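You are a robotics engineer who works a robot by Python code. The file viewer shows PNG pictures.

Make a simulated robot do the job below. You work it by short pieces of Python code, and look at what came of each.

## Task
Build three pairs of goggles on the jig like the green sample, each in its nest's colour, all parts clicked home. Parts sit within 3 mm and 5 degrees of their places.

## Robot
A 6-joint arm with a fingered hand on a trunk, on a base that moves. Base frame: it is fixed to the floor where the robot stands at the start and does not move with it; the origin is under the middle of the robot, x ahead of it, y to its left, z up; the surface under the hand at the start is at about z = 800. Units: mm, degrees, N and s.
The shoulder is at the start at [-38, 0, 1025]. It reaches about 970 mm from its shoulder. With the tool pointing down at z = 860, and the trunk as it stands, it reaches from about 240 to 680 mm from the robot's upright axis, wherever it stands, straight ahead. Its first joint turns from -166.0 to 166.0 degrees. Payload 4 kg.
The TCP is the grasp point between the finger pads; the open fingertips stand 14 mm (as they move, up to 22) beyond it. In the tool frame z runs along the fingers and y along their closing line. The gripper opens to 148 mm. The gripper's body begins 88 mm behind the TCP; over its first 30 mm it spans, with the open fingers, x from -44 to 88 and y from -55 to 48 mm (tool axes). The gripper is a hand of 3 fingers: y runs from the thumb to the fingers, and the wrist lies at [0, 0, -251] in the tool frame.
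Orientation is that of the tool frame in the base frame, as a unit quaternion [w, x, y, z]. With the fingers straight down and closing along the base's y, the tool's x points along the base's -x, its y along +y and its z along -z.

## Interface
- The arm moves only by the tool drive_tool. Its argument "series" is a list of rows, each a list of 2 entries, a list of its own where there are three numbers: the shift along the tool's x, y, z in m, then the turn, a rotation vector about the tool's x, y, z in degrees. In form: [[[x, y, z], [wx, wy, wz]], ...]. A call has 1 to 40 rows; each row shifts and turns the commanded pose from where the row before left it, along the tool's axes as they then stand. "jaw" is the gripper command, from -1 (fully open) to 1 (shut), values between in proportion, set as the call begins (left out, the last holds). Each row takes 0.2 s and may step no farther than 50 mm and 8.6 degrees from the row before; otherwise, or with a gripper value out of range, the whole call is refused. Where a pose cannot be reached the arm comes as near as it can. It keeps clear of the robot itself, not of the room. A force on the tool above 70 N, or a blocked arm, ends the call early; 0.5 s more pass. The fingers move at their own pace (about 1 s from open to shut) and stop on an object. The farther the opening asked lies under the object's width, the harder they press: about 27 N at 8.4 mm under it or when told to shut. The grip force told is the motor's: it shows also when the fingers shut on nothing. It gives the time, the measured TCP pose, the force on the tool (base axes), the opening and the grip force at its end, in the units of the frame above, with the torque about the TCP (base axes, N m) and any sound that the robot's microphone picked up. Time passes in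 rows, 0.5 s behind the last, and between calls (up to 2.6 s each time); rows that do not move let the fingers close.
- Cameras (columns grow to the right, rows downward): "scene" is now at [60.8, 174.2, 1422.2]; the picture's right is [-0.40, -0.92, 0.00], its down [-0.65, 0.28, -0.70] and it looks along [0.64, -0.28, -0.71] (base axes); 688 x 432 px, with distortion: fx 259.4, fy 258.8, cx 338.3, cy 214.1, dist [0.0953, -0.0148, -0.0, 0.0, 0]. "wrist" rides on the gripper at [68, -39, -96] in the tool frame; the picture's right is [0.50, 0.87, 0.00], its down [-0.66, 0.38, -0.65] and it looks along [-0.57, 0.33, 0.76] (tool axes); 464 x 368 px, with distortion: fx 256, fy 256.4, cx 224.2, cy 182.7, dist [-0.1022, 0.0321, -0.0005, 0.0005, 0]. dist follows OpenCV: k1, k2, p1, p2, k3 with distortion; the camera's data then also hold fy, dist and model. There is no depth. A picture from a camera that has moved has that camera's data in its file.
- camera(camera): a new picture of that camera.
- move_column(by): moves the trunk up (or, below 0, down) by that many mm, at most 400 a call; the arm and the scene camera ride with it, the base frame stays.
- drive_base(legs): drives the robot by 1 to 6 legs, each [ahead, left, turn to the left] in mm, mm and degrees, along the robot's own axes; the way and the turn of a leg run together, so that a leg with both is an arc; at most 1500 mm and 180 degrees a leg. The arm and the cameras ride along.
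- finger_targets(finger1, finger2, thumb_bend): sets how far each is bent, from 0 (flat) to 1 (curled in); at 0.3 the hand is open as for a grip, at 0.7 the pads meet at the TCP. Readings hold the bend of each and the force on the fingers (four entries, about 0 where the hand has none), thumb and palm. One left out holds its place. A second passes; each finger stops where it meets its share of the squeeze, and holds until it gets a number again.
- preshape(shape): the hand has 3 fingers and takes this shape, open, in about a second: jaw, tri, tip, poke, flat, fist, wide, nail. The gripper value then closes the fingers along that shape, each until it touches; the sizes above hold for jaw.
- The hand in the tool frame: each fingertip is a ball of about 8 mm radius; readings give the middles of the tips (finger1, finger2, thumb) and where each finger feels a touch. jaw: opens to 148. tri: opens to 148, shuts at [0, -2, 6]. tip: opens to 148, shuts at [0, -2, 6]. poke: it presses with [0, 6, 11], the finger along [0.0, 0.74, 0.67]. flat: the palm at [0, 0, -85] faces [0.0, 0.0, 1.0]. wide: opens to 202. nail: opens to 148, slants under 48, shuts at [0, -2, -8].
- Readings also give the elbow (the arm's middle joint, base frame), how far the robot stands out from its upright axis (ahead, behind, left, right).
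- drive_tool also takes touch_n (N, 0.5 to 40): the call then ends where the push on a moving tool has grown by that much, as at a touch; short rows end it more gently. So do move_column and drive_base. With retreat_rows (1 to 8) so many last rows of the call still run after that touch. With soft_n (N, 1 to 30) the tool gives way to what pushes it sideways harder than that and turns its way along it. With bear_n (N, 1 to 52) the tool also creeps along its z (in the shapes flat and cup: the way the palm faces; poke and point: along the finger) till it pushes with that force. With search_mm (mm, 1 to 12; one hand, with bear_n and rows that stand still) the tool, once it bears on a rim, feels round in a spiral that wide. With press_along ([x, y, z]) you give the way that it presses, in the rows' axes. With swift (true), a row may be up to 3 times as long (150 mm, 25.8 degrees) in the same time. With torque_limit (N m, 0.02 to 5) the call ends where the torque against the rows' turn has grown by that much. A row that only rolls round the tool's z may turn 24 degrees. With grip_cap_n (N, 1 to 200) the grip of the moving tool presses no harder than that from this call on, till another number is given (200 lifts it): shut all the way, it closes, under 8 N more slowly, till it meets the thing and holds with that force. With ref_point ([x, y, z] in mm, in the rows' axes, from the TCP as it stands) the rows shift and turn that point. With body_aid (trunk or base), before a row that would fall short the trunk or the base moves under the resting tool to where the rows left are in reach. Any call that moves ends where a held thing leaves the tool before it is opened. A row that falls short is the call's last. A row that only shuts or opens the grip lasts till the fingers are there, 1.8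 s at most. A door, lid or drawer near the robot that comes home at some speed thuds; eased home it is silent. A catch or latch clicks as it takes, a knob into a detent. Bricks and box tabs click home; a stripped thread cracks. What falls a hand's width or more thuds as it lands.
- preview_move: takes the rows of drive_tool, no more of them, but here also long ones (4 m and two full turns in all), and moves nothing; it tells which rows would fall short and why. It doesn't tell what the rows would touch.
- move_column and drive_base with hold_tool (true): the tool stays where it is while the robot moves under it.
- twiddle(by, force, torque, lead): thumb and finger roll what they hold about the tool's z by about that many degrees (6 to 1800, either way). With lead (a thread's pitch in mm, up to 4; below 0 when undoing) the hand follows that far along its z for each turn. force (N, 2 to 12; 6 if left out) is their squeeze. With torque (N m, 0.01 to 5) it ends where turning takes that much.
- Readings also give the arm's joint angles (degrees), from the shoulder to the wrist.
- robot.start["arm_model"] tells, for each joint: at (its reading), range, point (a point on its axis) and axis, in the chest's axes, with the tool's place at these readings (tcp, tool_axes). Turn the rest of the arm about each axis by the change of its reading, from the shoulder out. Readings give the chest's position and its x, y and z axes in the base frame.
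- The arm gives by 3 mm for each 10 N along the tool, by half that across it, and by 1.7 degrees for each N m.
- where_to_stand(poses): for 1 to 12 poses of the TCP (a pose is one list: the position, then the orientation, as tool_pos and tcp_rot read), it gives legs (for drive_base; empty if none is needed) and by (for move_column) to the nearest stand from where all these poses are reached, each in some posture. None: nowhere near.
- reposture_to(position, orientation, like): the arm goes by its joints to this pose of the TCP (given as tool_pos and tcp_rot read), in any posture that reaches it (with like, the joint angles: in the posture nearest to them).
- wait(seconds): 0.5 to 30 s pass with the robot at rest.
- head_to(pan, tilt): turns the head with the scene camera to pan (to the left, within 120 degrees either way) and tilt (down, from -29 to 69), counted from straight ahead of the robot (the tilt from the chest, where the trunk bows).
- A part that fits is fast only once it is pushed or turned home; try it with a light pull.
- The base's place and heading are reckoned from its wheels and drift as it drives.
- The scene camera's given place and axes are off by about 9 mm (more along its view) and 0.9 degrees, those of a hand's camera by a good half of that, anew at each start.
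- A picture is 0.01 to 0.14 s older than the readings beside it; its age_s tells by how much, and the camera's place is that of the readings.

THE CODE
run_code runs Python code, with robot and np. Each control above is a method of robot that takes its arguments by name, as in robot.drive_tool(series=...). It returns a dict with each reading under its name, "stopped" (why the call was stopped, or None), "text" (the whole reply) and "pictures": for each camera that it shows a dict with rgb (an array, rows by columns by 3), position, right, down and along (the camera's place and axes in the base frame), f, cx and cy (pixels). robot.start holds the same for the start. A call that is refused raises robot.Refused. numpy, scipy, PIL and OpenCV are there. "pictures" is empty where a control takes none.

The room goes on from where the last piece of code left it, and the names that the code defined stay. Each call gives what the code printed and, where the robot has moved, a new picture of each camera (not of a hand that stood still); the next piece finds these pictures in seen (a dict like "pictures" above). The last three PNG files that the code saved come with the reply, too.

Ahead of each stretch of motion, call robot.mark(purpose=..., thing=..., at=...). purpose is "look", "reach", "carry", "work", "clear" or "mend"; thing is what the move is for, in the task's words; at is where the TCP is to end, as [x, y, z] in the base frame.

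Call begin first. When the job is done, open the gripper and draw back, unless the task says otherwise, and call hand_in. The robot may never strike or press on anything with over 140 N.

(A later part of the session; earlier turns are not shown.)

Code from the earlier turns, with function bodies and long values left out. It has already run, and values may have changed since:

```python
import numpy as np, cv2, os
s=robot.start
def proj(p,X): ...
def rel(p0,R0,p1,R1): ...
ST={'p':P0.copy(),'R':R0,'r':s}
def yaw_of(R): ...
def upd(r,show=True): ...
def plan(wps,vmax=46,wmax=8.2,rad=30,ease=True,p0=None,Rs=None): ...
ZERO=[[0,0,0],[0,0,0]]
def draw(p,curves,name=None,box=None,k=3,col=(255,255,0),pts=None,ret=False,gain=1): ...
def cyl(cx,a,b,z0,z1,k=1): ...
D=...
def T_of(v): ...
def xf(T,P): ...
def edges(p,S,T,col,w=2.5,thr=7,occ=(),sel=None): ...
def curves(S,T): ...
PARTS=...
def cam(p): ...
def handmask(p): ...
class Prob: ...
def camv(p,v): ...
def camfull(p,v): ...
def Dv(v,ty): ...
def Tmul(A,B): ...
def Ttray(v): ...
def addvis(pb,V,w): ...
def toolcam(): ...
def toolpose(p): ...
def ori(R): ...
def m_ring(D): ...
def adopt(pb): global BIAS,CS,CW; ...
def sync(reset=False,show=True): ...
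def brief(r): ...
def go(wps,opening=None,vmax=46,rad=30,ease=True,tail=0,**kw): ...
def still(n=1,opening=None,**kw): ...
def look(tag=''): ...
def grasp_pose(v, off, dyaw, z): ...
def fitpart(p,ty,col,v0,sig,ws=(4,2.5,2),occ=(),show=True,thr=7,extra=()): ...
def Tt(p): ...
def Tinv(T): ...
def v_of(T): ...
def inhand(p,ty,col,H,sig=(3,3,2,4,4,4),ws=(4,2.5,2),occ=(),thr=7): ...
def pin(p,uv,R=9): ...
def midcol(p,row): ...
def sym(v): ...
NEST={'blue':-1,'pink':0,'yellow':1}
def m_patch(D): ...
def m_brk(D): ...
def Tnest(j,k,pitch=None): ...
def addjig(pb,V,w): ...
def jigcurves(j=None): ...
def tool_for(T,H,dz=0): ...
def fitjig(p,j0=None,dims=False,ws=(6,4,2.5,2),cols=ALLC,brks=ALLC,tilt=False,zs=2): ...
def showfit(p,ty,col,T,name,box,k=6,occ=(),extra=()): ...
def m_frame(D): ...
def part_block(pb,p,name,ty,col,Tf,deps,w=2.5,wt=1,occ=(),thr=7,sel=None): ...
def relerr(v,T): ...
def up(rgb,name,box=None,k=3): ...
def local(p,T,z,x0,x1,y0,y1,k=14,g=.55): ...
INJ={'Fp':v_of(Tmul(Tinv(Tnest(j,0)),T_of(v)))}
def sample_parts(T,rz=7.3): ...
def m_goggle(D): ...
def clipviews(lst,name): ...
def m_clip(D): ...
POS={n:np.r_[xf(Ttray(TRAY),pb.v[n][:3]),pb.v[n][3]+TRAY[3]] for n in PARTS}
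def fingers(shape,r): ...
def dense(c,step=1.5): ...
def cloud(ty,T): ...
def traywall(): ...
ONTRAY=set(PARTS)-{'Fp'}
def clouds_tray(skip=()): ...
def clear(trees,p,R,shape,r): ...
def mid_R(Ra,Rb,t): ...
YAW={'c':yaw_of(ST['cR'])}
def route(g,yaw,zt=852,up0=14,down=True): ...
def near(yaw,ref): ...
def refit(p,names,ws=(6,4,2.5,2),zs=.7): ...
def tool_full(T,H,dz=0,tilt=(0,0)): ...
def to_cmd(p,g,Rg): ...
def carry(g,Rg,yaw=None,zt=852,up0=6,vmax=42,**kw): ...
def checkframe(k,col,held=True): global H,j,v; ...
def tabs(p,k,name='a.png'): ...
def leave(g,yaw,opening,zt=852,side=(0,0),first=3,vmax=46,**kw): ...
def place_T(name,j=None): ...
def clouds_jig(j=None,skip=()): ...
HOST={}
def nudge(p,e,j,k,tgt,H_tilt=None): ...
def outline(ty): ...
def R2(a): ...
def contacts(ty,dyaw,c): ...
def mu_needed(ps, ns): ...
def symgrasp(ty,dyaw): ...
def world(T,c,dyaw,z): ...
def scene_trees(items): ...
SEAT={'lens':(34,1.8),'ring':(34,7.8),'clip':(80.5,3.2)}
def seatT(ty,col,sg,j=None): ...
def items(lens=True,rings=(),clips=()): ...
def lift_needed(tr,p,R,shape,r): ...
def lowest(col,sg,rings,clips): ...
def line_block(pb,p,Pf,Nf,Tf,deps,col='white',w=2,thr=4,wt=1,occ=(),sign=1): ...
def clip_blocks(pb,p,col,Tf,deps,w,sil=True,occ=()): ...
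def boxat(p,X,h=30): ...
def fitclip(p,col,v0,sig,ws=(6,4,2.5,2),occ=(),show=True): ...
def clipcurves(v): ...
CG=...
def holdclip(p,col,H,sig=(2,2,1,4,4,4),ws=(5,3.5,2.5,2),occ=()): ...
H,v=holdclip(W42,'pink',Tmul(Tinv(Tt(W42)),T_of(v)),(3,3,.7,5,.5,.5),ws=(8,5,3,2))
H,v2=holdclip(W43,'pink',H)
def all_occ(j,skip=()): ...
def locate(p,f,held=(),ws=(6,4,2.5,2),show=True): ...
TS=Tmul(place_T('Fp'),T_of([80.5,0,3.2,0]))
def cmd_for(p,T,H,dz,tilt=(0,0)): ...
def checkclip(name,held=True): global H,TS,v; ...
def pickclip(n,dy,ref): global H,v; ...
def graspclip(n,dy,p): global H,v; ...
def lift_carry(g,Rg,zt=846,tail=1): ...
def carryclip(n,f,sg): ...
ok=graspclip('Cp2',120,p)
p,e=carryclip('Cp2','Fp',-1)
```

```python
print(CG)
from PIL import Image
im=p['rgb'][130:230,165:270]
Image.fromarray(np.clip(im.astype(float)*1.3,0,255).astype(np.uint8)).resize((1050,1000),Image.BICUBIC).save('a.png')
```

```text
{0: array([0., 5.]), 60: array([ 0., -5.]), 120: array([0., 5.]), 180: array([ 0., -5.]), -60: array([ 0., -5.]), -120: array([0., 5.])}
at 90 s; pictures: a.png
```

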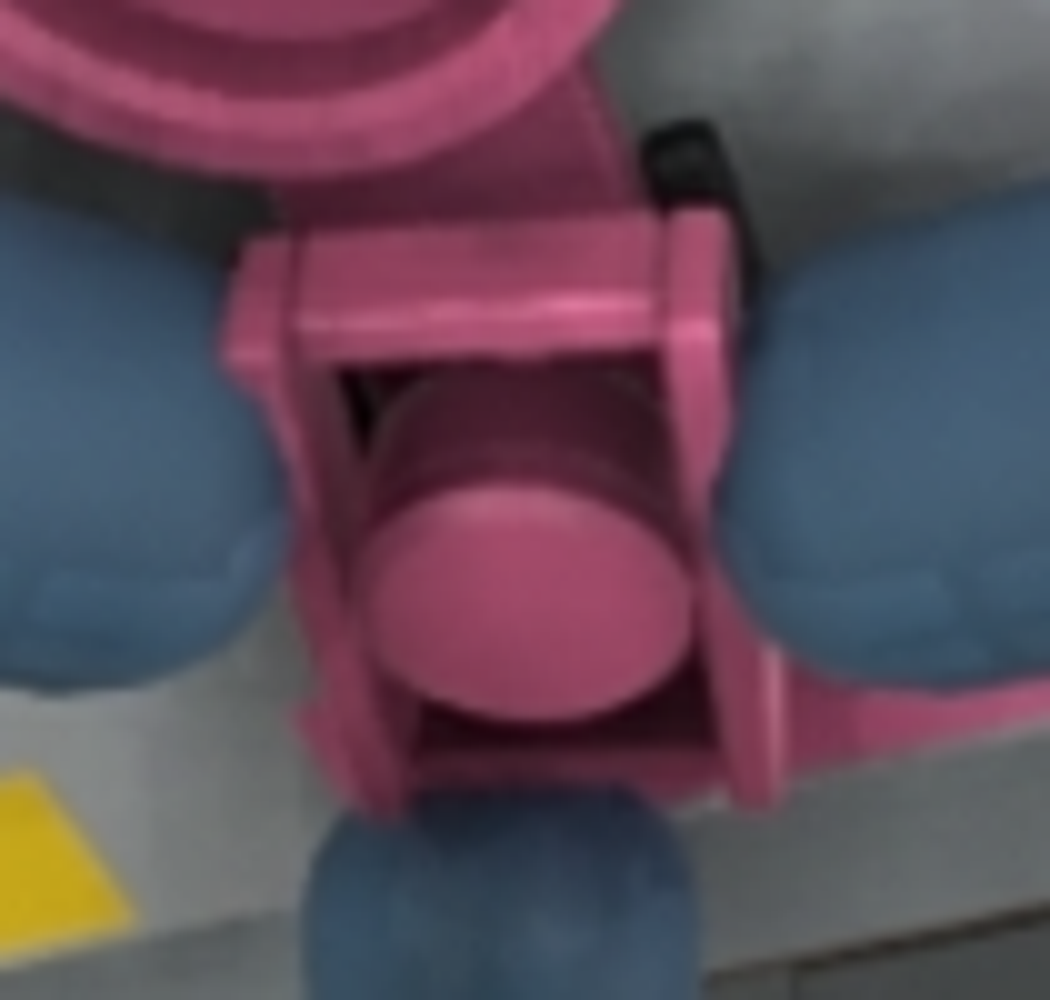

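```python
from scipy.optimize import least_squares
print({k:D[k] for k in D if k[0]=='c'})
def pnp(p,P,uv,v0):
    c=cam(p);r=least_squares(lambda x:(proj(c,xf(T_of(x),P))-uv).ravel(),v0);print('pnp',r.x.round(2),'rms',np.sqrt((r.fun**2).mean()).round(2));return r.x
uv=np.array([(245,238),(225,355),(722,208),(722,322),(365,815),(782,805),(530,600)])/10+[165,130]-.5
cl,cw,ch=D['cl'],D['cw'],D['ch']
c=cam(p);print(proj(c,xf(T_of(v),np.array([[cl,cw,0],[cl,-cw,0],[-cl,cw,0]]))))
for sx in(1,-1):
  for sy in(1,-1):
    P=np.array([[cl,cw,0],[cl,cw,ch],[cl,-cw,0],[cl,-cw,ch],[-cl,cw,ch],[-cl,-cw,ch],[0,0,D['cbh']]])*[sx,sy,1]
    x=pnp(p,P,uv,v)
```

```text
{'cx0': -13.0, 'cx1': 19.0, 'cw': np.float64(10.612592121040649), 'ch': np.float64(6.890602431903994), 'cbh': np.float64(7.3581258496063136), 'cbr': np.float64(7.701831006440147), 'cl': np.float64(15.81544911384972), 'ct': 2.3, 'ceh': np.float64(5.223662281087565)}
[[185.99807151 156.96327482]
 [234.36598133 148.21144716]
 [207.00759072 203.62942072]]
pnp [ 445.39  354.96  819.87 -100.62   -3.72   -3.87] rms 0.39
pnp [443.26 348.71 824.86  57.13 -16.16  91.38] rms 2.66
pnp [ 443.26  348.71  824.86 -122.87   16.16  -91.38] rms 2.66
pnp [445.39 354.96 819.87  79.38   3.72   3.87] rms 0.39
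at 90 s; pictures: none, as the robot has not moved
```

```python
v=np.array([445.39,354.96,819.87,-100.62,-3.72,-3.87])
Tf=locate(p,'Fp',[(m_clip(D),T_of(v))]);TS=Tmul(Tf,T_of([-80.8,0,4.2,0]));oc=[(m_frame(D),Tf),(m_patch(D),Tnest(locate.j,NEST['pink']))]
H,v=holdclip(p,'pink',Tmul(Tinv(Tt(p)),T_of(v)),(1.5,1.5,2,3,4,4),ws=(2.5,2,2),occ=oc);e=relerr(v,TS)
draw(cam(p),clipcurves(v)+[(c,(255,255,0)) for c in curves([cyl(0,2.6,2.6,-1,3.8,.7)],TS)],'a.png',box=(160,120,280,240),k=8,col=(0,255,0),gain=1.3)
print(p['q'],ST['c'],ST['r']['wrist_force'],ST['r']['fingertips'])
```

```text
jig [446.04 273.83 812.23 -88.87   0.01   0.02] Fp in nest [-0.53  0.13  0.19] rms 0.30 n 420
   clip [445.3  354.49 820.96 -99.17  -3.79  -2.9 ] sd [0.27 0.59 0.61 1.13 0.8  0.77] rms 0.15 n 63
   in hand [ 2.93 -0.92 -0.33] angles [-141.06   -4.02   -2.73]
   part in its place: along 0.67 across 0.98 up 4.30 yaw -10.39 tilt -3.8 -2.9
[446.85740436 357.12923348 820.6230548 ] [448.94967778 358.7293726  824.52296323] [-0.2, -0.1, -0.5] [[16.9, 9.7, -9.7], [-16.7, 7.9, -8.7], [0.3, -20.1, -8.8]]
at 90 s; pictures: a.png
```

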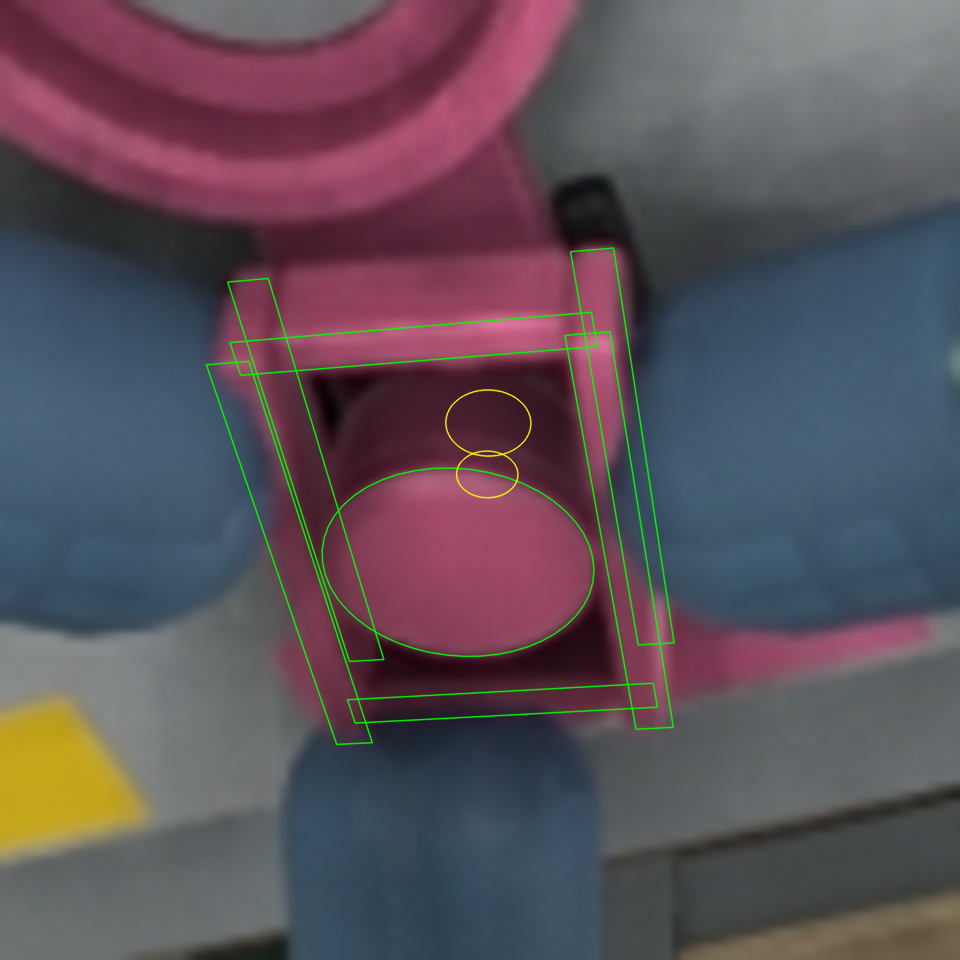

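```python
p,e=checkclip('Cp2');print(p['q'],ST['c']);r=ST['r'];print(r['fingertips'],r['wrist_force'],r['opening'],r['finger_force'],r['chest position'])
```

```text
jig [446.05 273.83 812.24 -88.87   0.01   0.01] Fp in nest [-0.53  0.12  0.19] rms 0.29 n 419
   clip [445.29 354.45 821.   -98.98  -3.77  -2.88] sd [0.15 0.3  0.31 1.02 0.68 0.57] rms 0.14 n 63
   in hand [ 2.96 -0.95 -0.37] angles [-140.87   -4.     -2.71]
   part in its place: along 0.71 across 0.98 up 4.34 yaw -10.20 tilt -3.8 -2.9
[446.85740436 357.12923348 820.6230548 ] [448.94967778 358.7293726  824.52296323]
[[16.9, 9.7, -9.7], [-16.7, 7.9, -8.7], [0.3, -20.1, -8.8]] [-0.2, -0.1, -0.5] 24.3 4.3 [19.8, -48.8, 1029.5]
at 90 s; pictures: a.png
```

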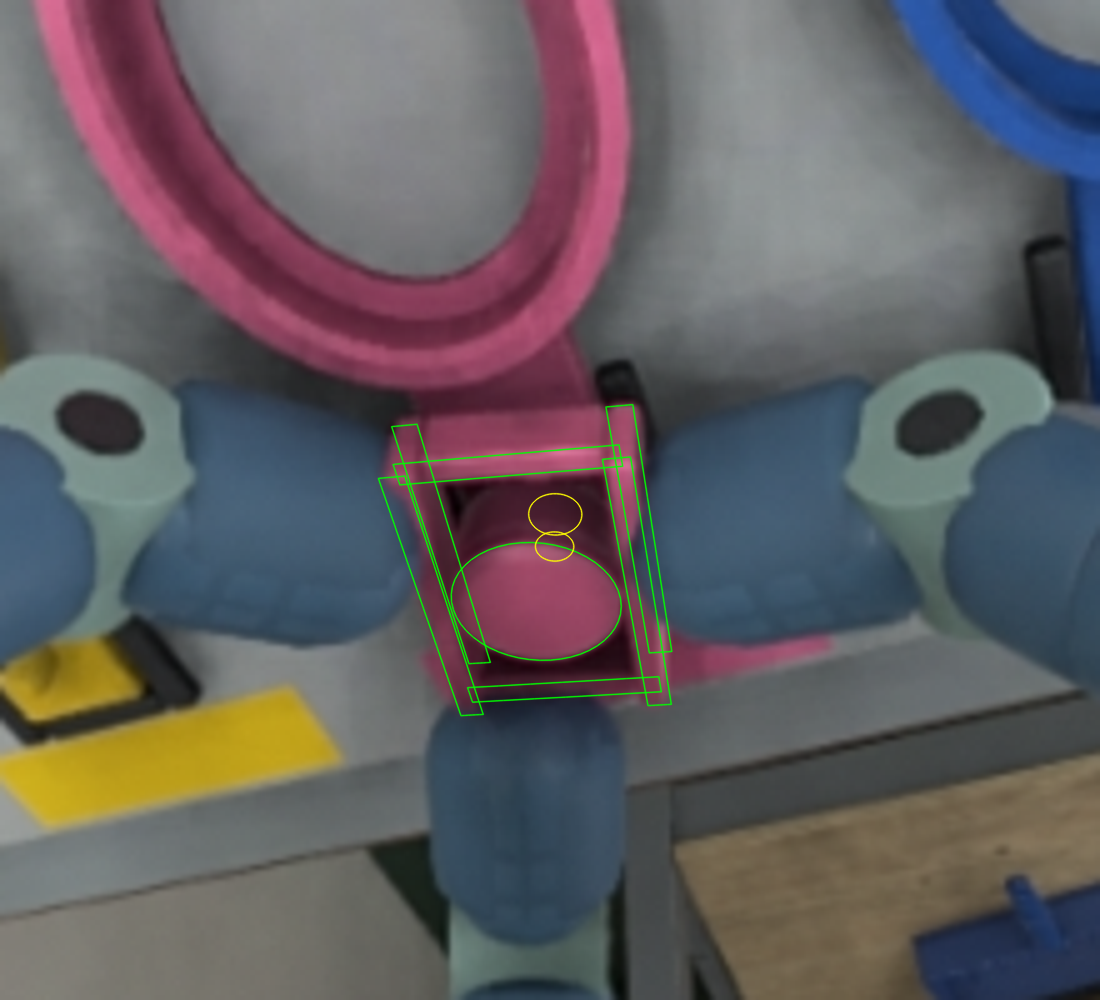

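```python
v=(v+np.array([445.39,354.96,819.87,-100.62,-3.72,-3.87]))/2;H=Tmul(Tinv(Tt(p)),T_of(v))
g,Rg=cmd_for(p,TS,H,5.5);print(g,ori(Rg))
r=go([(g,Rg)],vmax=5,tail=1)
p,e=checkclip('Cp2')
im=p['rgb'][130:230,165:270]
Image.fromarray(np.clip(im.astype(float)*1.3,0,255).astype(np.uint8)).resize((1050,1000),Image.BICUBIC).save('b.png')
```

```text
[447.3936075  359.38717636 826.47123626] [53.02  4.06  3.27]
t 90.7 F [0.1, 0.3, 0.2] T [-0.05, -0.01, 0.01] open 24.6 grip 5.2 ff [4.2, 0.7, 3.7] stop None {'touch': [[13.2, 3.9, -7.6], [-12.2, 4.2, -5.9], [4.4, -15.1, -6.6]]}
   at [446.8 359.2 823.4] [53.37  4.03  3.16] off cmd [-0.6 -0.1 -3.1] [ 0.35 -0.03 -0.11]
   jig [447.06 275.31 812.35 -88.91  -0.04  -0.07] Fp in nest [-0.35  0.06  0.21] rms 0.32 n 399
   clip [445.56 356.64 823.32 -89.28   0.09   0.13] sd [0.12 0.34 0.3  0.84 0.68 0.55] rms 0.33 n 65
   in hand [ 2.8  -0.59 -0.14] angles [-142.6    -3.99   -2.98]
   part in its place: along -0.18 across 0.26 up 6.68 yaw -0.57 tilt 0.1 0.2
at 91 s; pictures: scene, wrist, a.png, b.png
```

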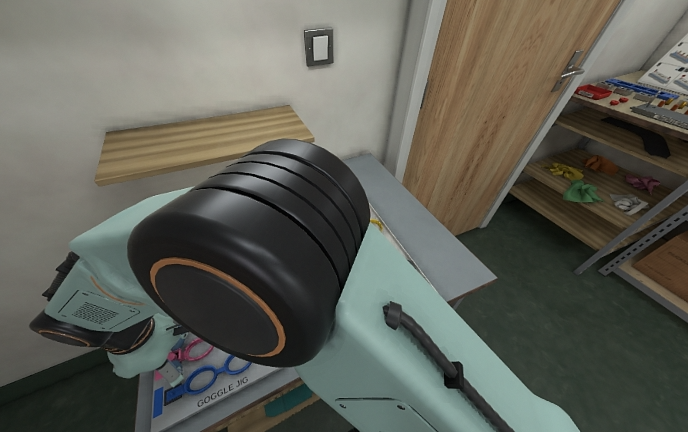

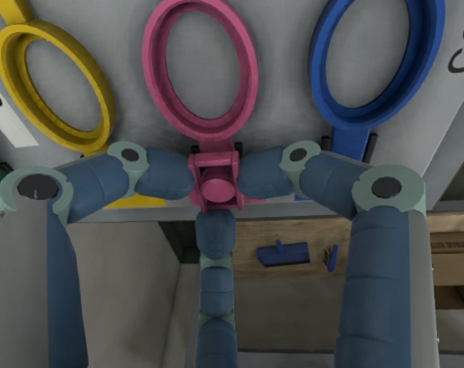

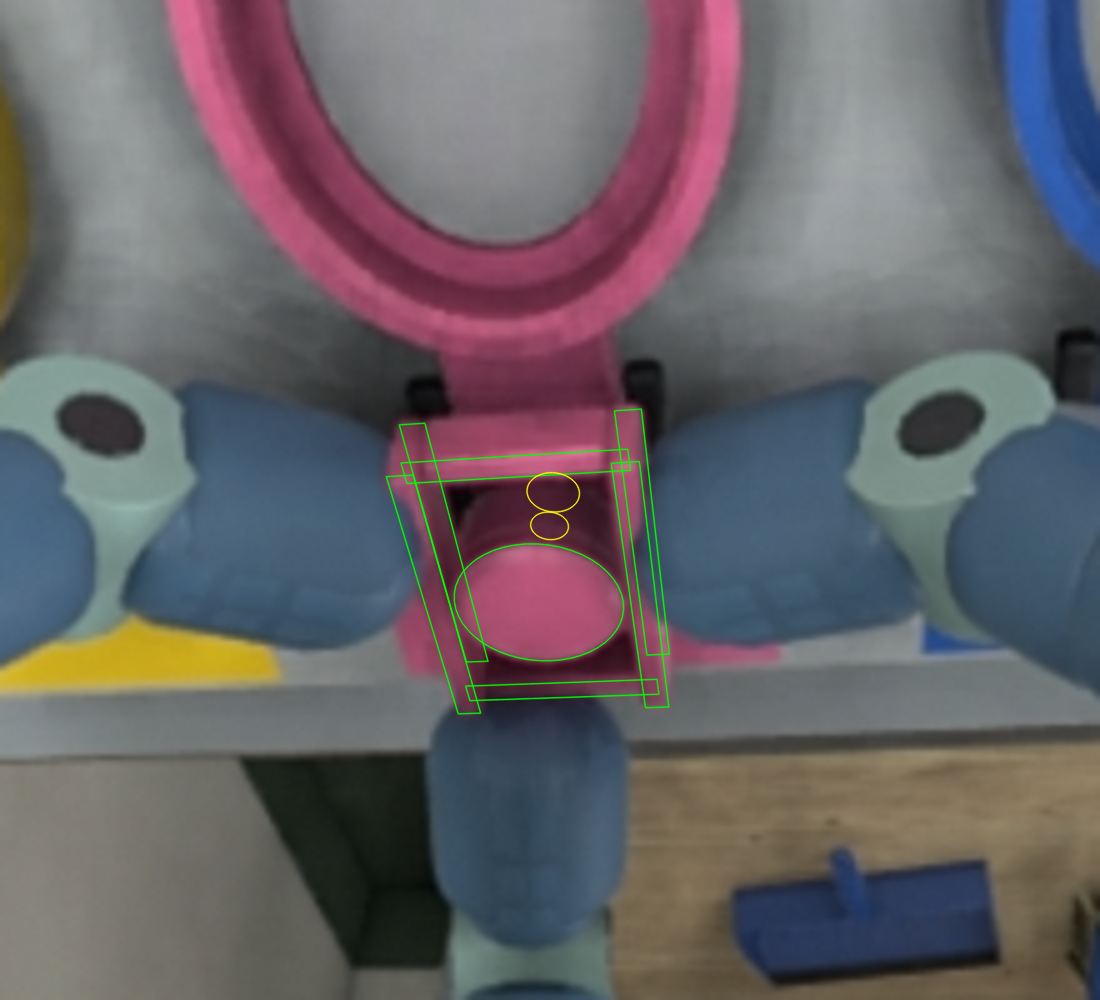

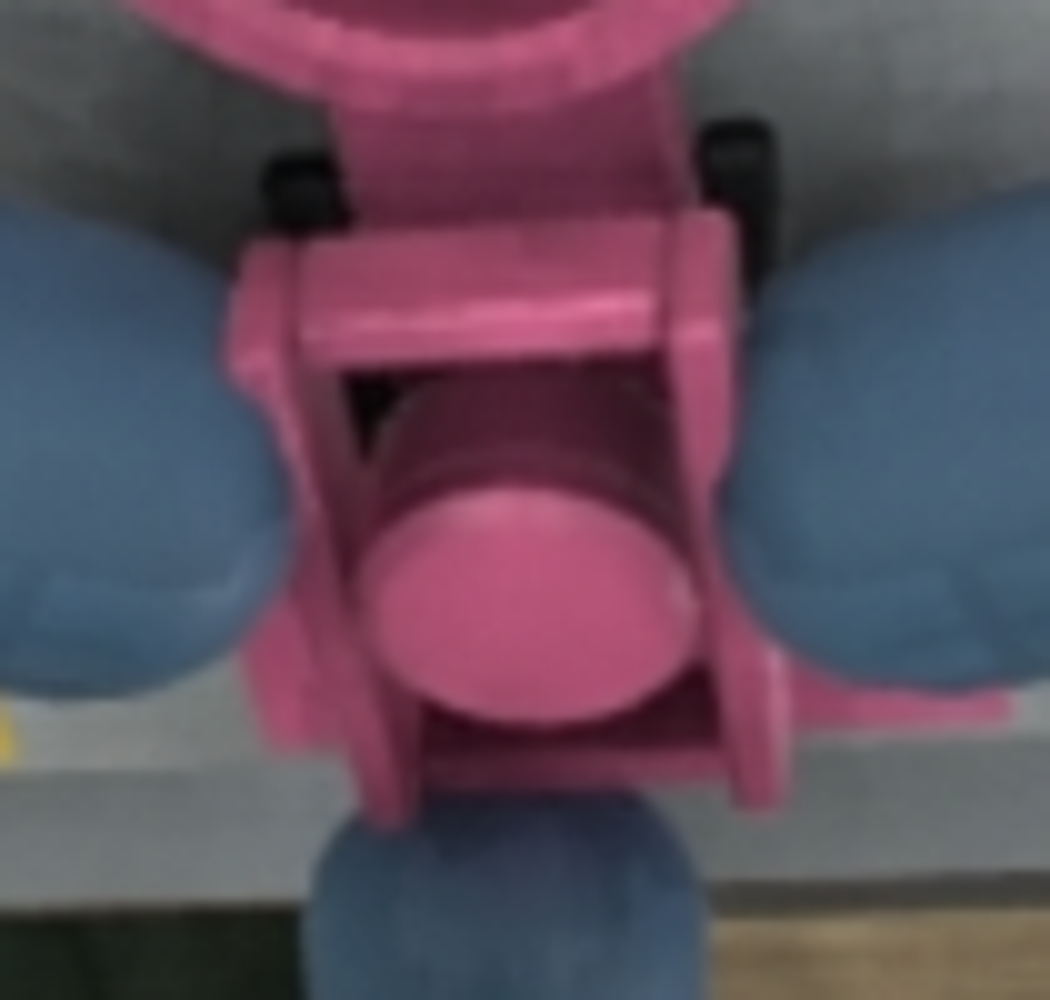

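```python
robot.mark(purpose='work',thing='pink clip',at=[446.8,359.2,816])
g,Rg=cmd_for(p,TS,H,0)
r=go([(g+[0,0,4],Rg),(g+[0,0,-2],Rg)],vmax=2.5,ease=False,rad=1,touch_n=3)
print(r.get('heard'))
p,e=checkclip('Cp2')
```

```text
t 92.4 F [0.3, 1.5, -0.5] T [0.03, 0.0, -0.02] open 25.2 grip 5.4 ff [4.0, 1.2, 4.1] stop stopped in row 4: the force on the tool changed by as much as was asked; the commanded pose now lies on the row's line, as far along as the tool got {'touch': [[13.7, 5.5, -8.9], [-12.3, 4.8, -5.5], [3.9, -14.5, -7.0]]}
   at [446.3 359.2 815.3] [53.9   3.95  3.24] off cmd [0. 0. 0.] [0. 0. 0.]
None
   jig [446.87 275.26 811.99 -88.81  -0.03  -0.15] Fp in nest [0.24 0.04 0.22] rms 0.36 n 399
   clip [445.18 357.19 815.78 -88.62   0.03   1.72] sd [0.13 0.35 0.29 1.31 0.77 0.63] rms 0.21 n 59
   in hand [ 2.2  -0.27 -0.71] angles [-142.59   -3.99   -1.43]
   part in its place: along -1.37 across 0.29 up -0.39 yaw -0.04 tilt 0.1 1.9
at 92 s; pictures: scene, wrist, a.png
```

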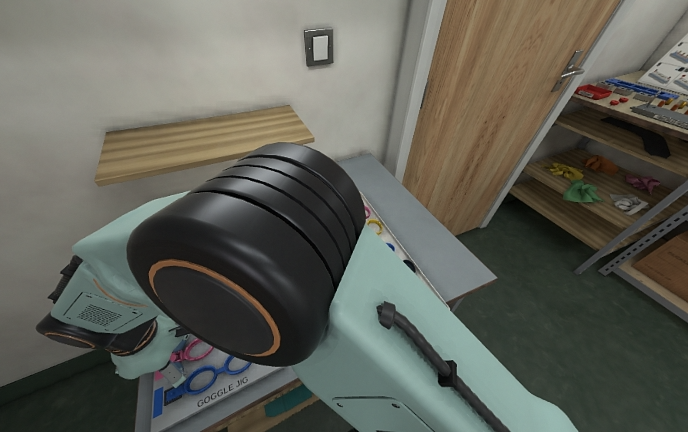

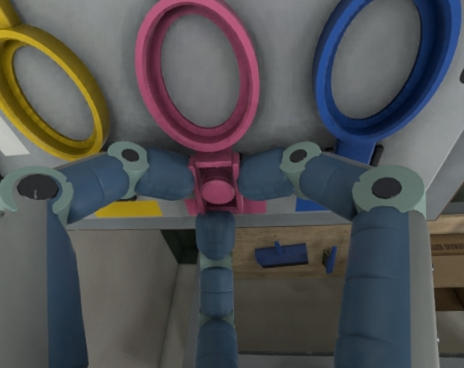

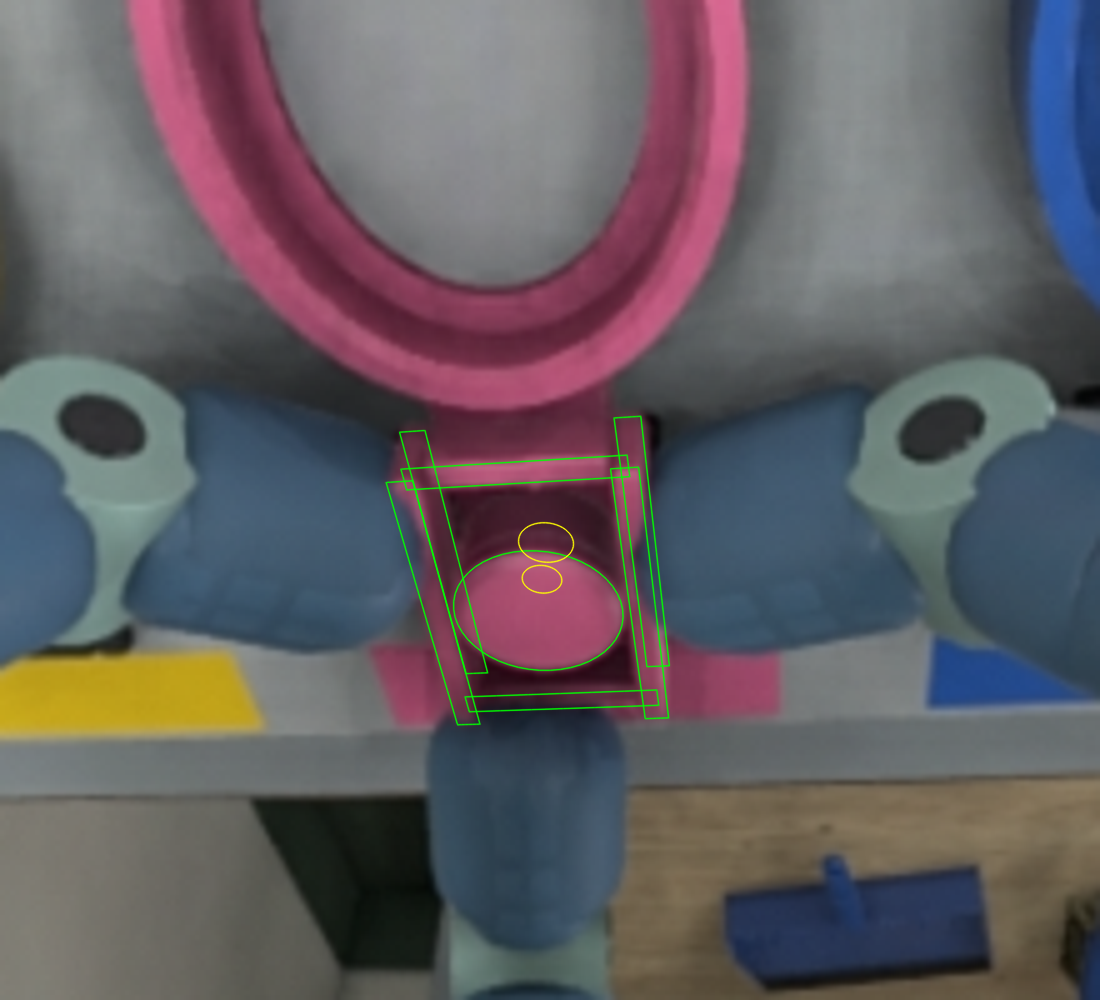

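```python
print([k for k in r if k not in s], r.get('sound'))
r=go([(ST['c']+[0,-0.4,-3],ST['cR'])],vmax=1.5,ease=False,touch_n=7)
print(r.get('heard'))
p,e=checkclip('Cp2')
```

```text
['touch', "joints allow a turn about the tool's z of", 'stopped in row 4'] None
t 93.4 F [0.1, 2.0, 3.4] T [-0.03, 0.03, -0.02] open 25.1 grip 5.0 ff [6.4, 2.5, 4.5] stop None {'touch': [[14.2, 4.4, -7.5], [-12.3, 5.3, -6.7], [3.1, -14.3, -9.4]], 'heard': 'snap'}
   at [445.9 358.8 814.2] [53.74  4.02  3.21] off cmd [-0.4  0.   2. ] [-0.16  0.07 -0.03]
snap
   jig [446.51 274.71 812.64 -88.96   0.02  -0.18] Fp in nest [0.23 0.03 0.25] rms 0.40 n 405
   clip [445.08 357.36 815.18 -88.54  -0.16   2.08] sd [0.13 0.35 0.29 1.27 0.76 0.64] rms 0.18 n 56
   in hand [ 1.56 -0.17 -1.07] angles [-142.37   -4.27   -1.03]
   part in its place: along -2.09 across 0.40 up -1.60 yaw 0.17 tilt -0.2 2.3
at 93 s; pictures: scene, wrist, a.png
```

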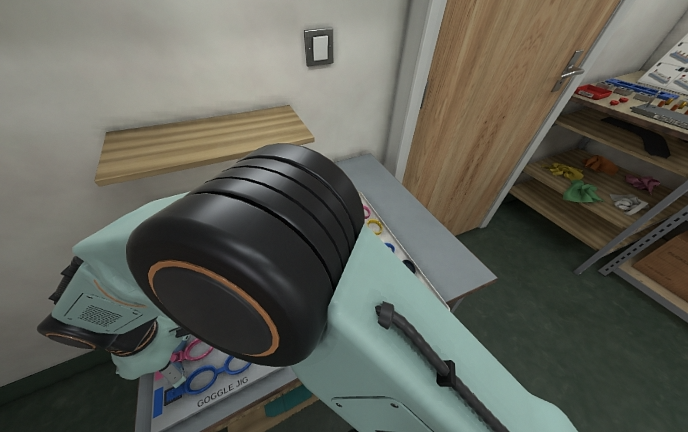

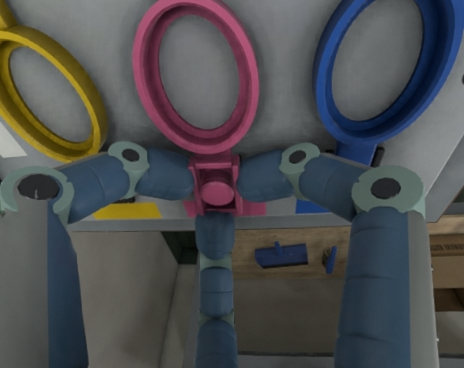

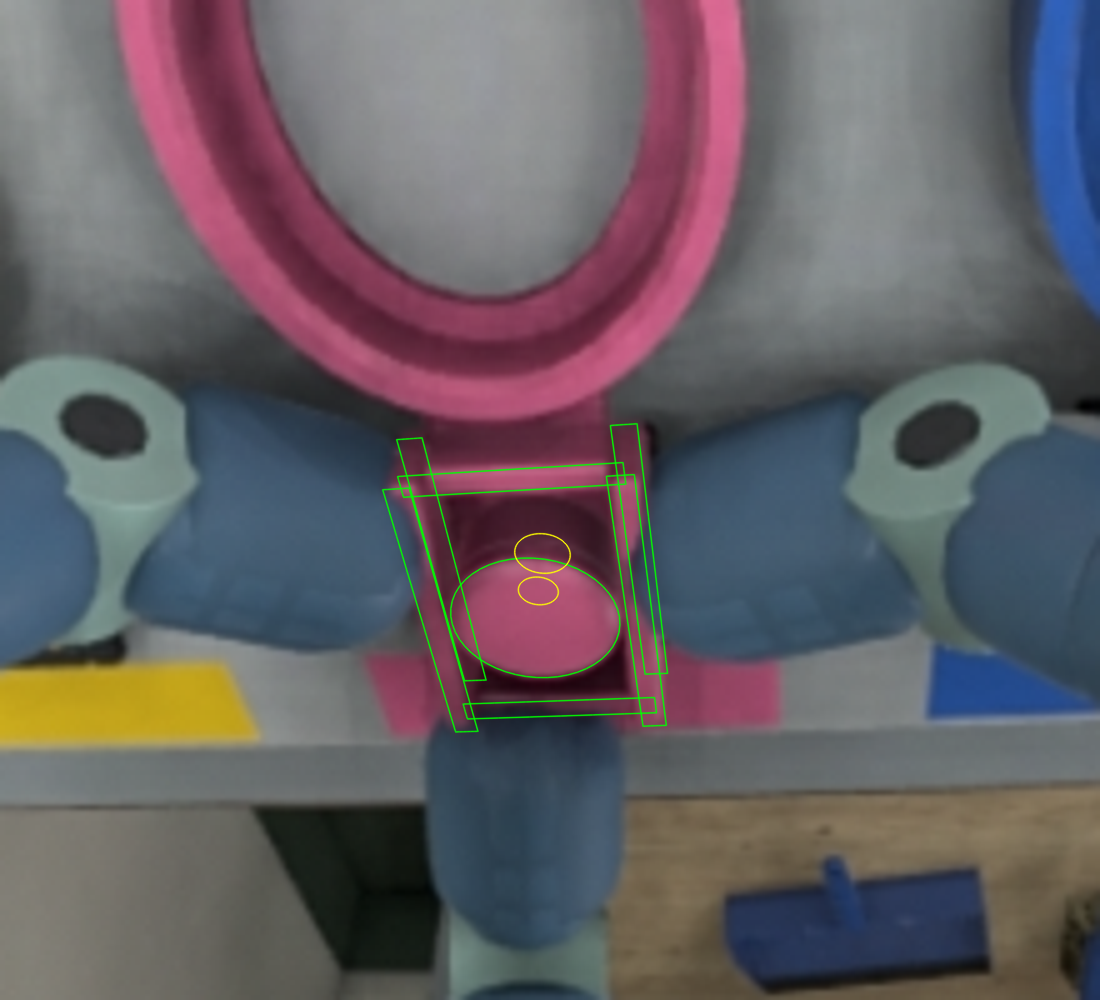

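```python
for d,sx in[(90,1),(-30,1),(-150,1),(30,-1),(150,-1),(-90,-1)]: CG[d]=np.array([2.5*sx,0])
for n,d in[('Cy1',90),('Cy1',30),('Cy1',-30),('Cy2',30),('Cy2',-30),('Cy2',90)]:
    g,Rg=world(T_of(POS[n]),CG[d],d,804);print(n,d,yaw_of(Rg),clear(clouds_tray([n]+(['Cy1'] if n=='Cy2' else [])),g,Rg,'nail',26.5))
def graspclip(n,dy,p):
    global H,v
    col=PARTS[n][1];g,Rg=to_cmd(p,*world(T_of(v),CG[dy],dy,v[2]-1.))
    r=go([(g+[0,0,9],Rg),(g,Rg)],vmax=9,rad=4)
    p=look();v=fitclip(p,col,v,[3,3,.7,3]);H=Tmul(Tinv(Tt(p)),T_of(v));print(H[0])
    r=still(1,opening=0,grip_cap_n=5,bear_n=4);ST['c']=ST['c']-[0,0,2.5]
    p=look();H,v=holdclip(p,col,Tmul(Tinv(Tt(p)),T_of(v)),(3,3,.7,5,.5,.5),ws=(8,5,3,2))
    draw(cam(p),clipcurves(v),'c.png',(150,130,290,250),6,(0,255,0),gain=1.3)
    return r['finger_force']>2.5 and 18<r['opening']<34 and H[0][2]<0
def carryclip(n,f,sg):
    HOST[n]=(f,sg);ONTRAY.discard(n);T=Tmul(place_T(f),T_of([sg*80.8,0,4.4,0]));g,Rg=tool_full(T,H,9)
    robot.mark(purpose='carry',thing=PARTS[n][1]+' clip',at=list(g-[0,0,9]))
    r=lift_carry(g,Rg)
    if not r['stopped']: return checkclip(n)
robot.mark(purpose='clear',thing='pink clip',at=[446,359,846])
r=still(1,opening=34,grip_cap_n=200)
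checkclip.e=np.zeros(6);p,e=checkclip('Cp2',False)
INJ['Cp2']=np.array([-80.8,0,4.4,0])
```

```text
Cy1 90 50.20000000000002 [(11.6, 'Cy2', 2), (42.1, 'L3', 1), (42.2, 'Y1', 0)]
Cy1 30 -9.79999999999999 [(-0.1, 'Cy2', 1), (34.8, 'L4', 1), (48.0, 'L3', 0)]
Cy1 -30 -69.79999999999998 [(11.6, 'Cy2', 1), (42.1, 'L3', 0), (42.2, 'Y1', 2)]
Cy2 30 1.1999999999999993 [(-8.1, 'L4', 1), (32.3, 'wall', 1), (38.7, 'P1', 1)]
Cy2 -30 -58.8 [(19.6, 'L4', 1), (27.4, 'wall', 1), (28.7, 'P1', 0)]
Cy2 90 61.20000000000001 [(19.6, 'L4', 2), (27.4, 'wall', 2), (28.7, 'P1', 1)]
t 95.5 F [0.4, 0.0, -0.4] T [-0.01, 0.02, 0.01] open 33.0 grip 0.0 ff [0.1, 0.0, 0.1] stop None {'mean force': [0.15, 0.4, 0.11]}
   at [445.9 359.  814.5] [53.72  4.02  3.21] off cmd [-0.4  0.2  2.2] [-0.18  0.07 -0.03]
   jig [446.55 274.68 812.62 -88.96   0.05  -0.17] Fp in nest [0.14 0.05 0.26] rms 0.38 n 432
   clip [445.35 357.2  815.38 -90.51   1.3    2.04] sd [0.09 0.42 0.35 0.49 0.64 0.69] rms 0.16 n 64
   part in its place: along -1.86 across 0.62 up -1.40 yaw -1.78 tilt 1.2 2.2
at 96 s; pictures: scene, wrist, a.png
```

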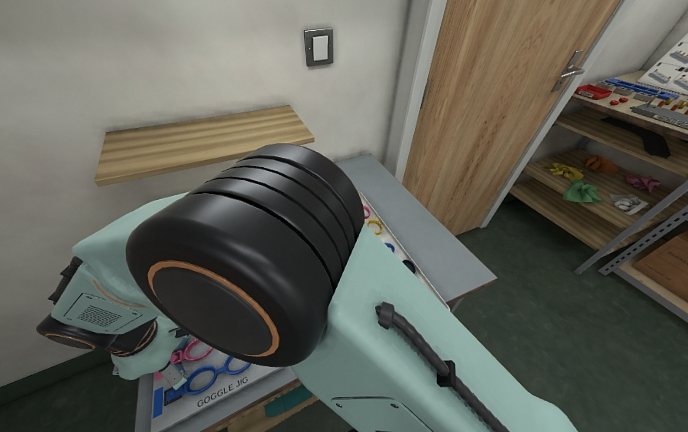

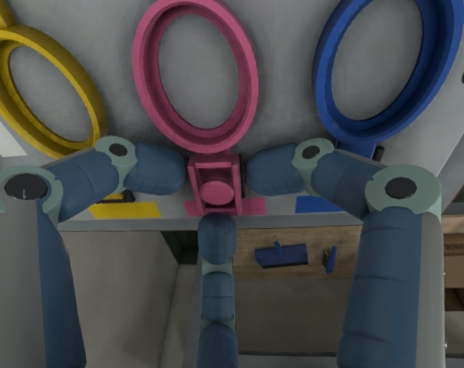

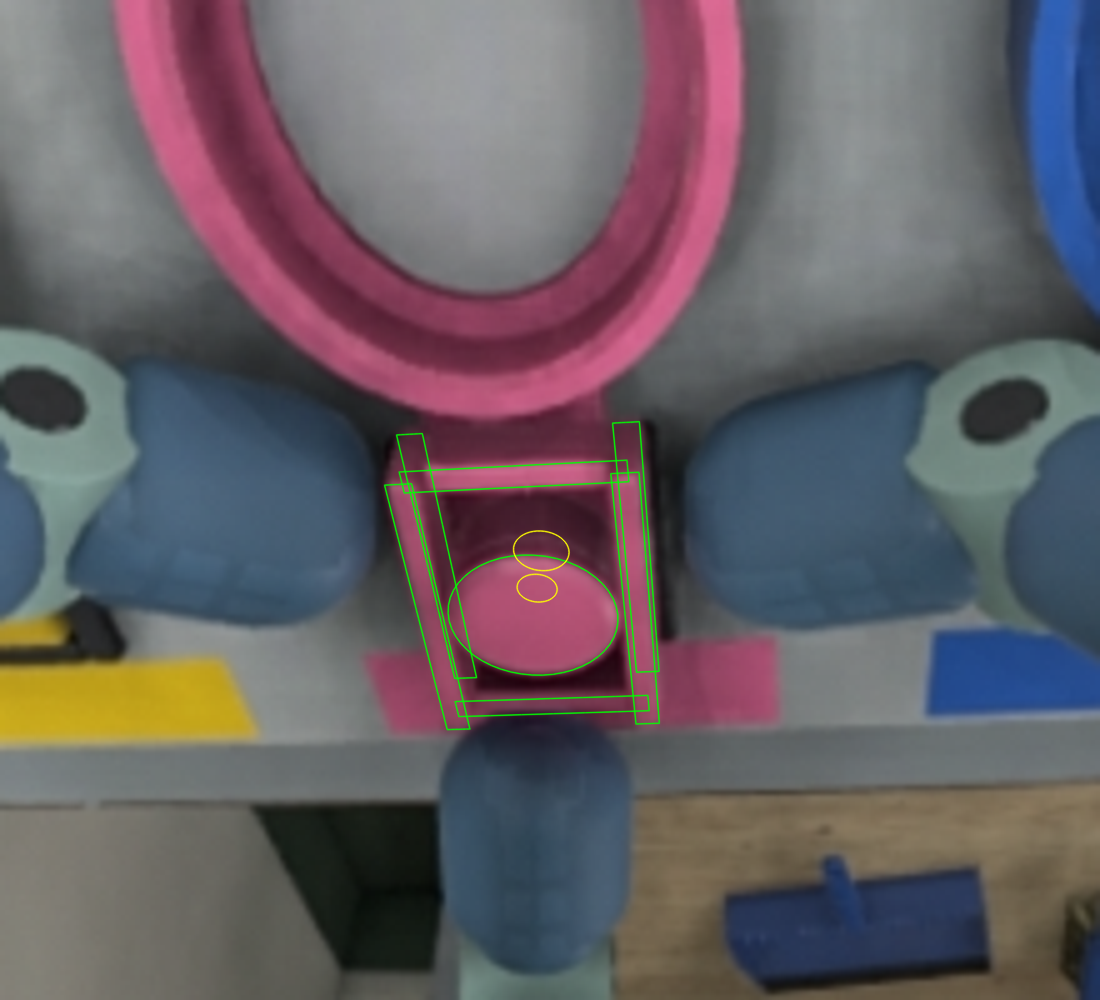

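```python
g,Rg=world(T_of(POS['Cy2']),CG[90],90,804);c2=clear(clouds_tray(['Cy2']),g,Rg,'nail',26.5);print(c2)
if c2[0][0]>4: NC=('Cy2',90,60)
else: NC=('Cy1',90,50)
p=pickclip(*NC);print(NC)
```

```text
[(6.7, 'Cy1', 0), (19.6, 'L4', 2), (27.4, 'wall', 2)]
[(6.7, 'Cy1', 0), (19.6, 'L4', 2), (27.4, 'wall', 2)]
t 99.1 F [-0.3, 0.1, -0.5] T [0.0, 0.01, -0.01] open 35.5 grip 0.0 ff [0.0, 0.0, 0.0] stop None 
   at [681.5 -48.  828.2] [60.95 -0.18 -0.21] off cmd [-1.3 -0.5  2.2] [-0.25 -0.18 -0.21]
   clip [681.11 -44.88 803.25 -28.27] sd [0.06 0.25 0.33 0.44] rms 0.33 n 81
('Cy2', 90, 60)
at 99 s; pictures: scene, wrist, b.png
```

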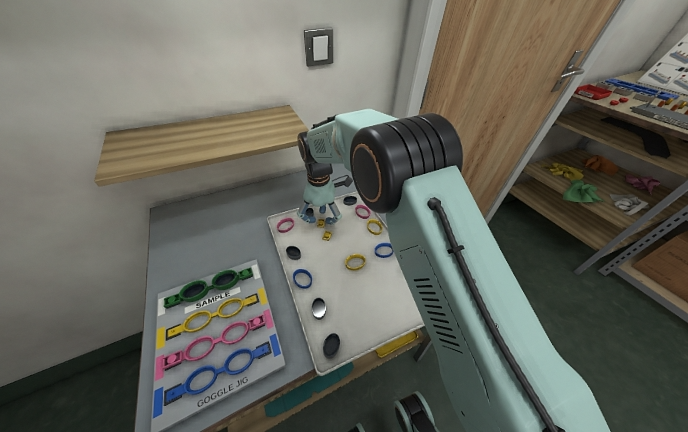

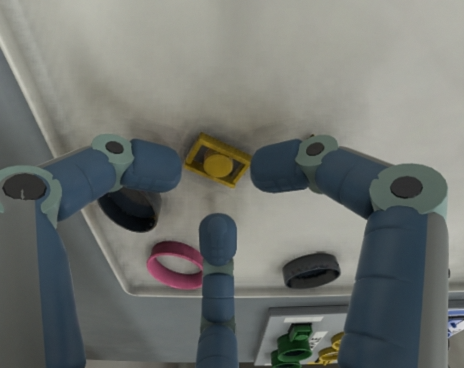

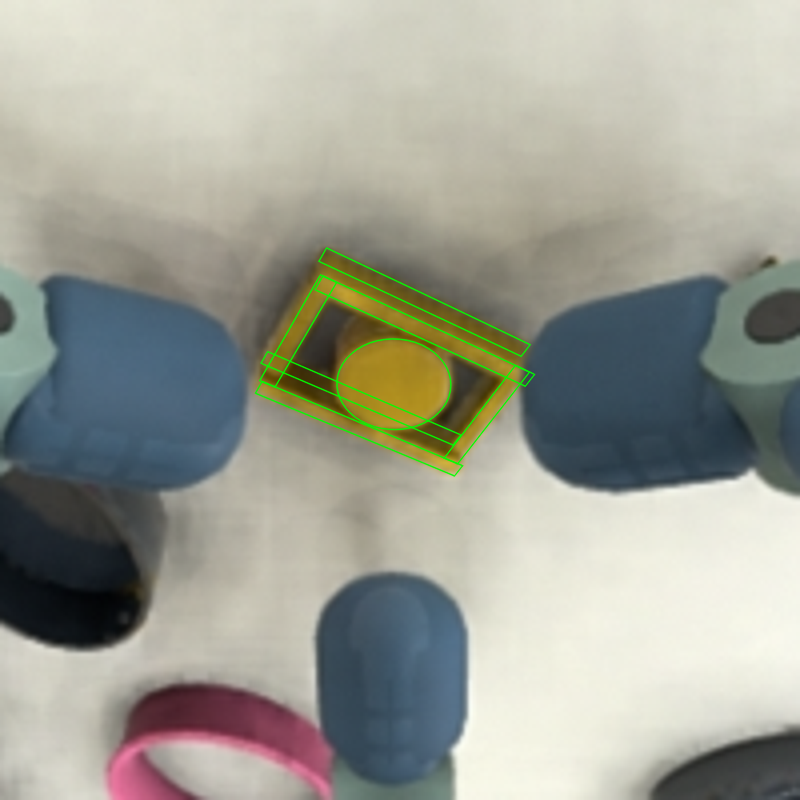

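```python
ok=graspclip('Cy2',90,p);print(ok,H[0],v)
```

```text
t 100.3 F [0.0, -0.5, 1.5] T [-0.01, -0.03, 0.0] open 35.8 grip 0.0 ff [0.1, 0.7, 1.2] stop None {'touch': [None, [-19.4, 9.7, -0.2], [-1.5, -24.9, -0.4]]}
   at [684.1 -46.7 804. ] [61.85 -0.25 -0.25] off cmd [-0.6 -1.1  3.9] [-0.14 -0.25 -0.25]
   clip [680.23 -45.15 803.44 -28.61] sd [0.07 0.35 0.34 0.52] rms 0.43 n 73
[0.47041494 4.08320724 0.53456794]
t 101.2 F [-0.7, 0.5, 3.0] T [0.01, -0.02, 0.05] open 24.1 grip 5.2 ff [3.3, 3.2, 1.2] stop None {'touch': [[11.1, 9.8, -4.1], [-11.5, 8.8, -3.2], [0.8, -14.8, -4.6]]}
   at [683.9 -46.7 803.8] [61.84 -0.18 -0.25] off cmd [0. 0. 0.] [0. 0. 0.]
   clip [680.97 -44.67 803.89 -29.21  -0.06  -0.05] sd [0.08 0.48 0.46 0.96 0.43 0.39] rms 0.36 n 57
   in hand [-0.38  3.5  -0.13] angles [-91.05   0.26  -0.09]
True [-0.38499968  3.50140987 -0.12924207] [680.97485436 -44.67085611 803.89184817 -29.21386566  -0.05636049  -0.0505389 ]
at 101 s; pictures: scene, wrist, c.png
```

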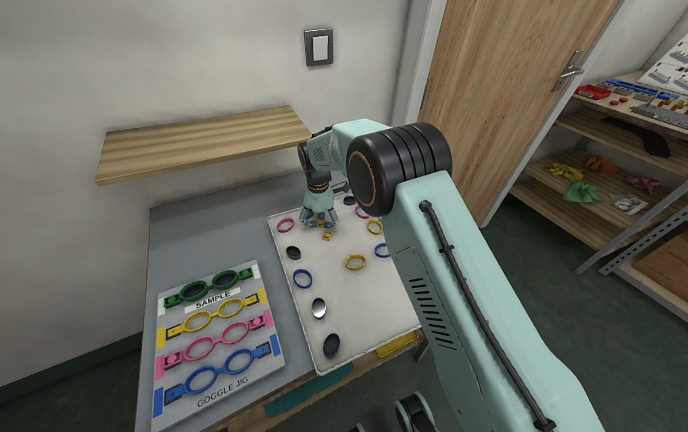

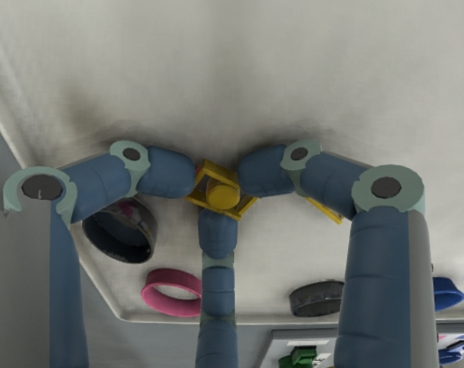

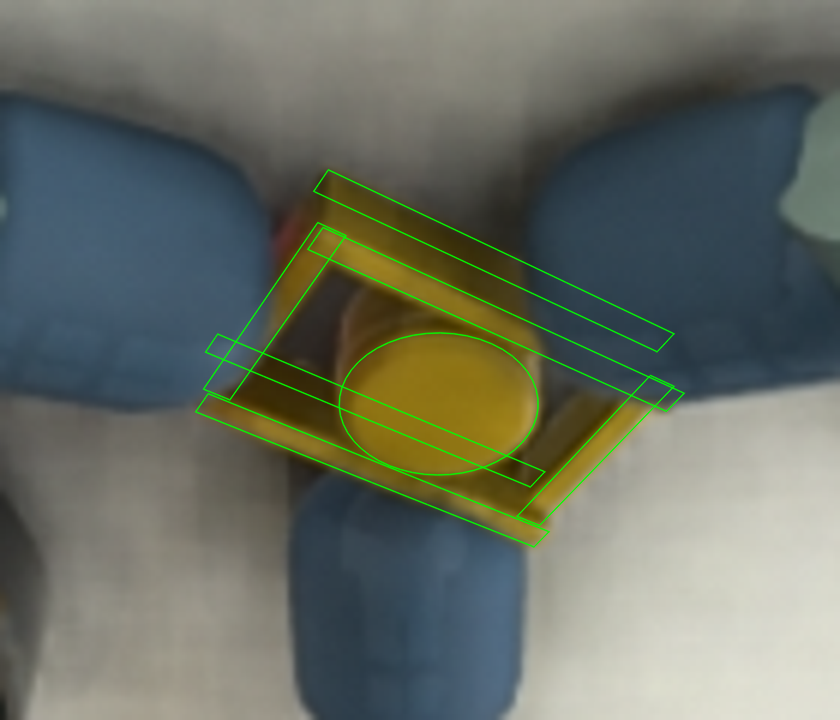

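```python
p,e=carryclip('Cy2','Fy',1);print(e,H[0])
```

```text
t 104.2 F [0.0, 0.5, 0.8] T [-0.02, -0.03, 0.01] open 24.2 grip 4.6 ff [3.8, 3.6, 1.3] stop None {'touch': [[11.1, 9.5, -4.0], [-10.9, 10.3, -4.6], [-0.4, -13.5, -6.7]]}
   at [509.1 189.9 824.5] [2.22 0.03 0.17] off cmd [ 1.3 -1.5 -1. ] [0.02 0.29 0.09]
   jig [446.47 273.29 811.82 -88.74   0.11  -0.12] Fy in nest [-0.36  0.48 -0.03] rms 0.24 n 316
   clip [509.51 193.1  825.02 -88.26  -0.2    0.95] sd [0.3  0.19 0.31 0.89 0.66 0.55] rms 0.36 n 56
   in hand [-0.56  3.19 -0.55] angles [-90.47  -0.23   0.77]
   part in its place: along 1.14 across 1.08 up 8.52 yaw 0.51 tilt -0.3 1.1
[ 1.13883176  1.08076722  8.52475749  0.51324258 -0.30297429  1.06206217] [-0.55895227  3.19474684 -0.55472039]
at 104 s; pictures: scene, wrist, a.png
```

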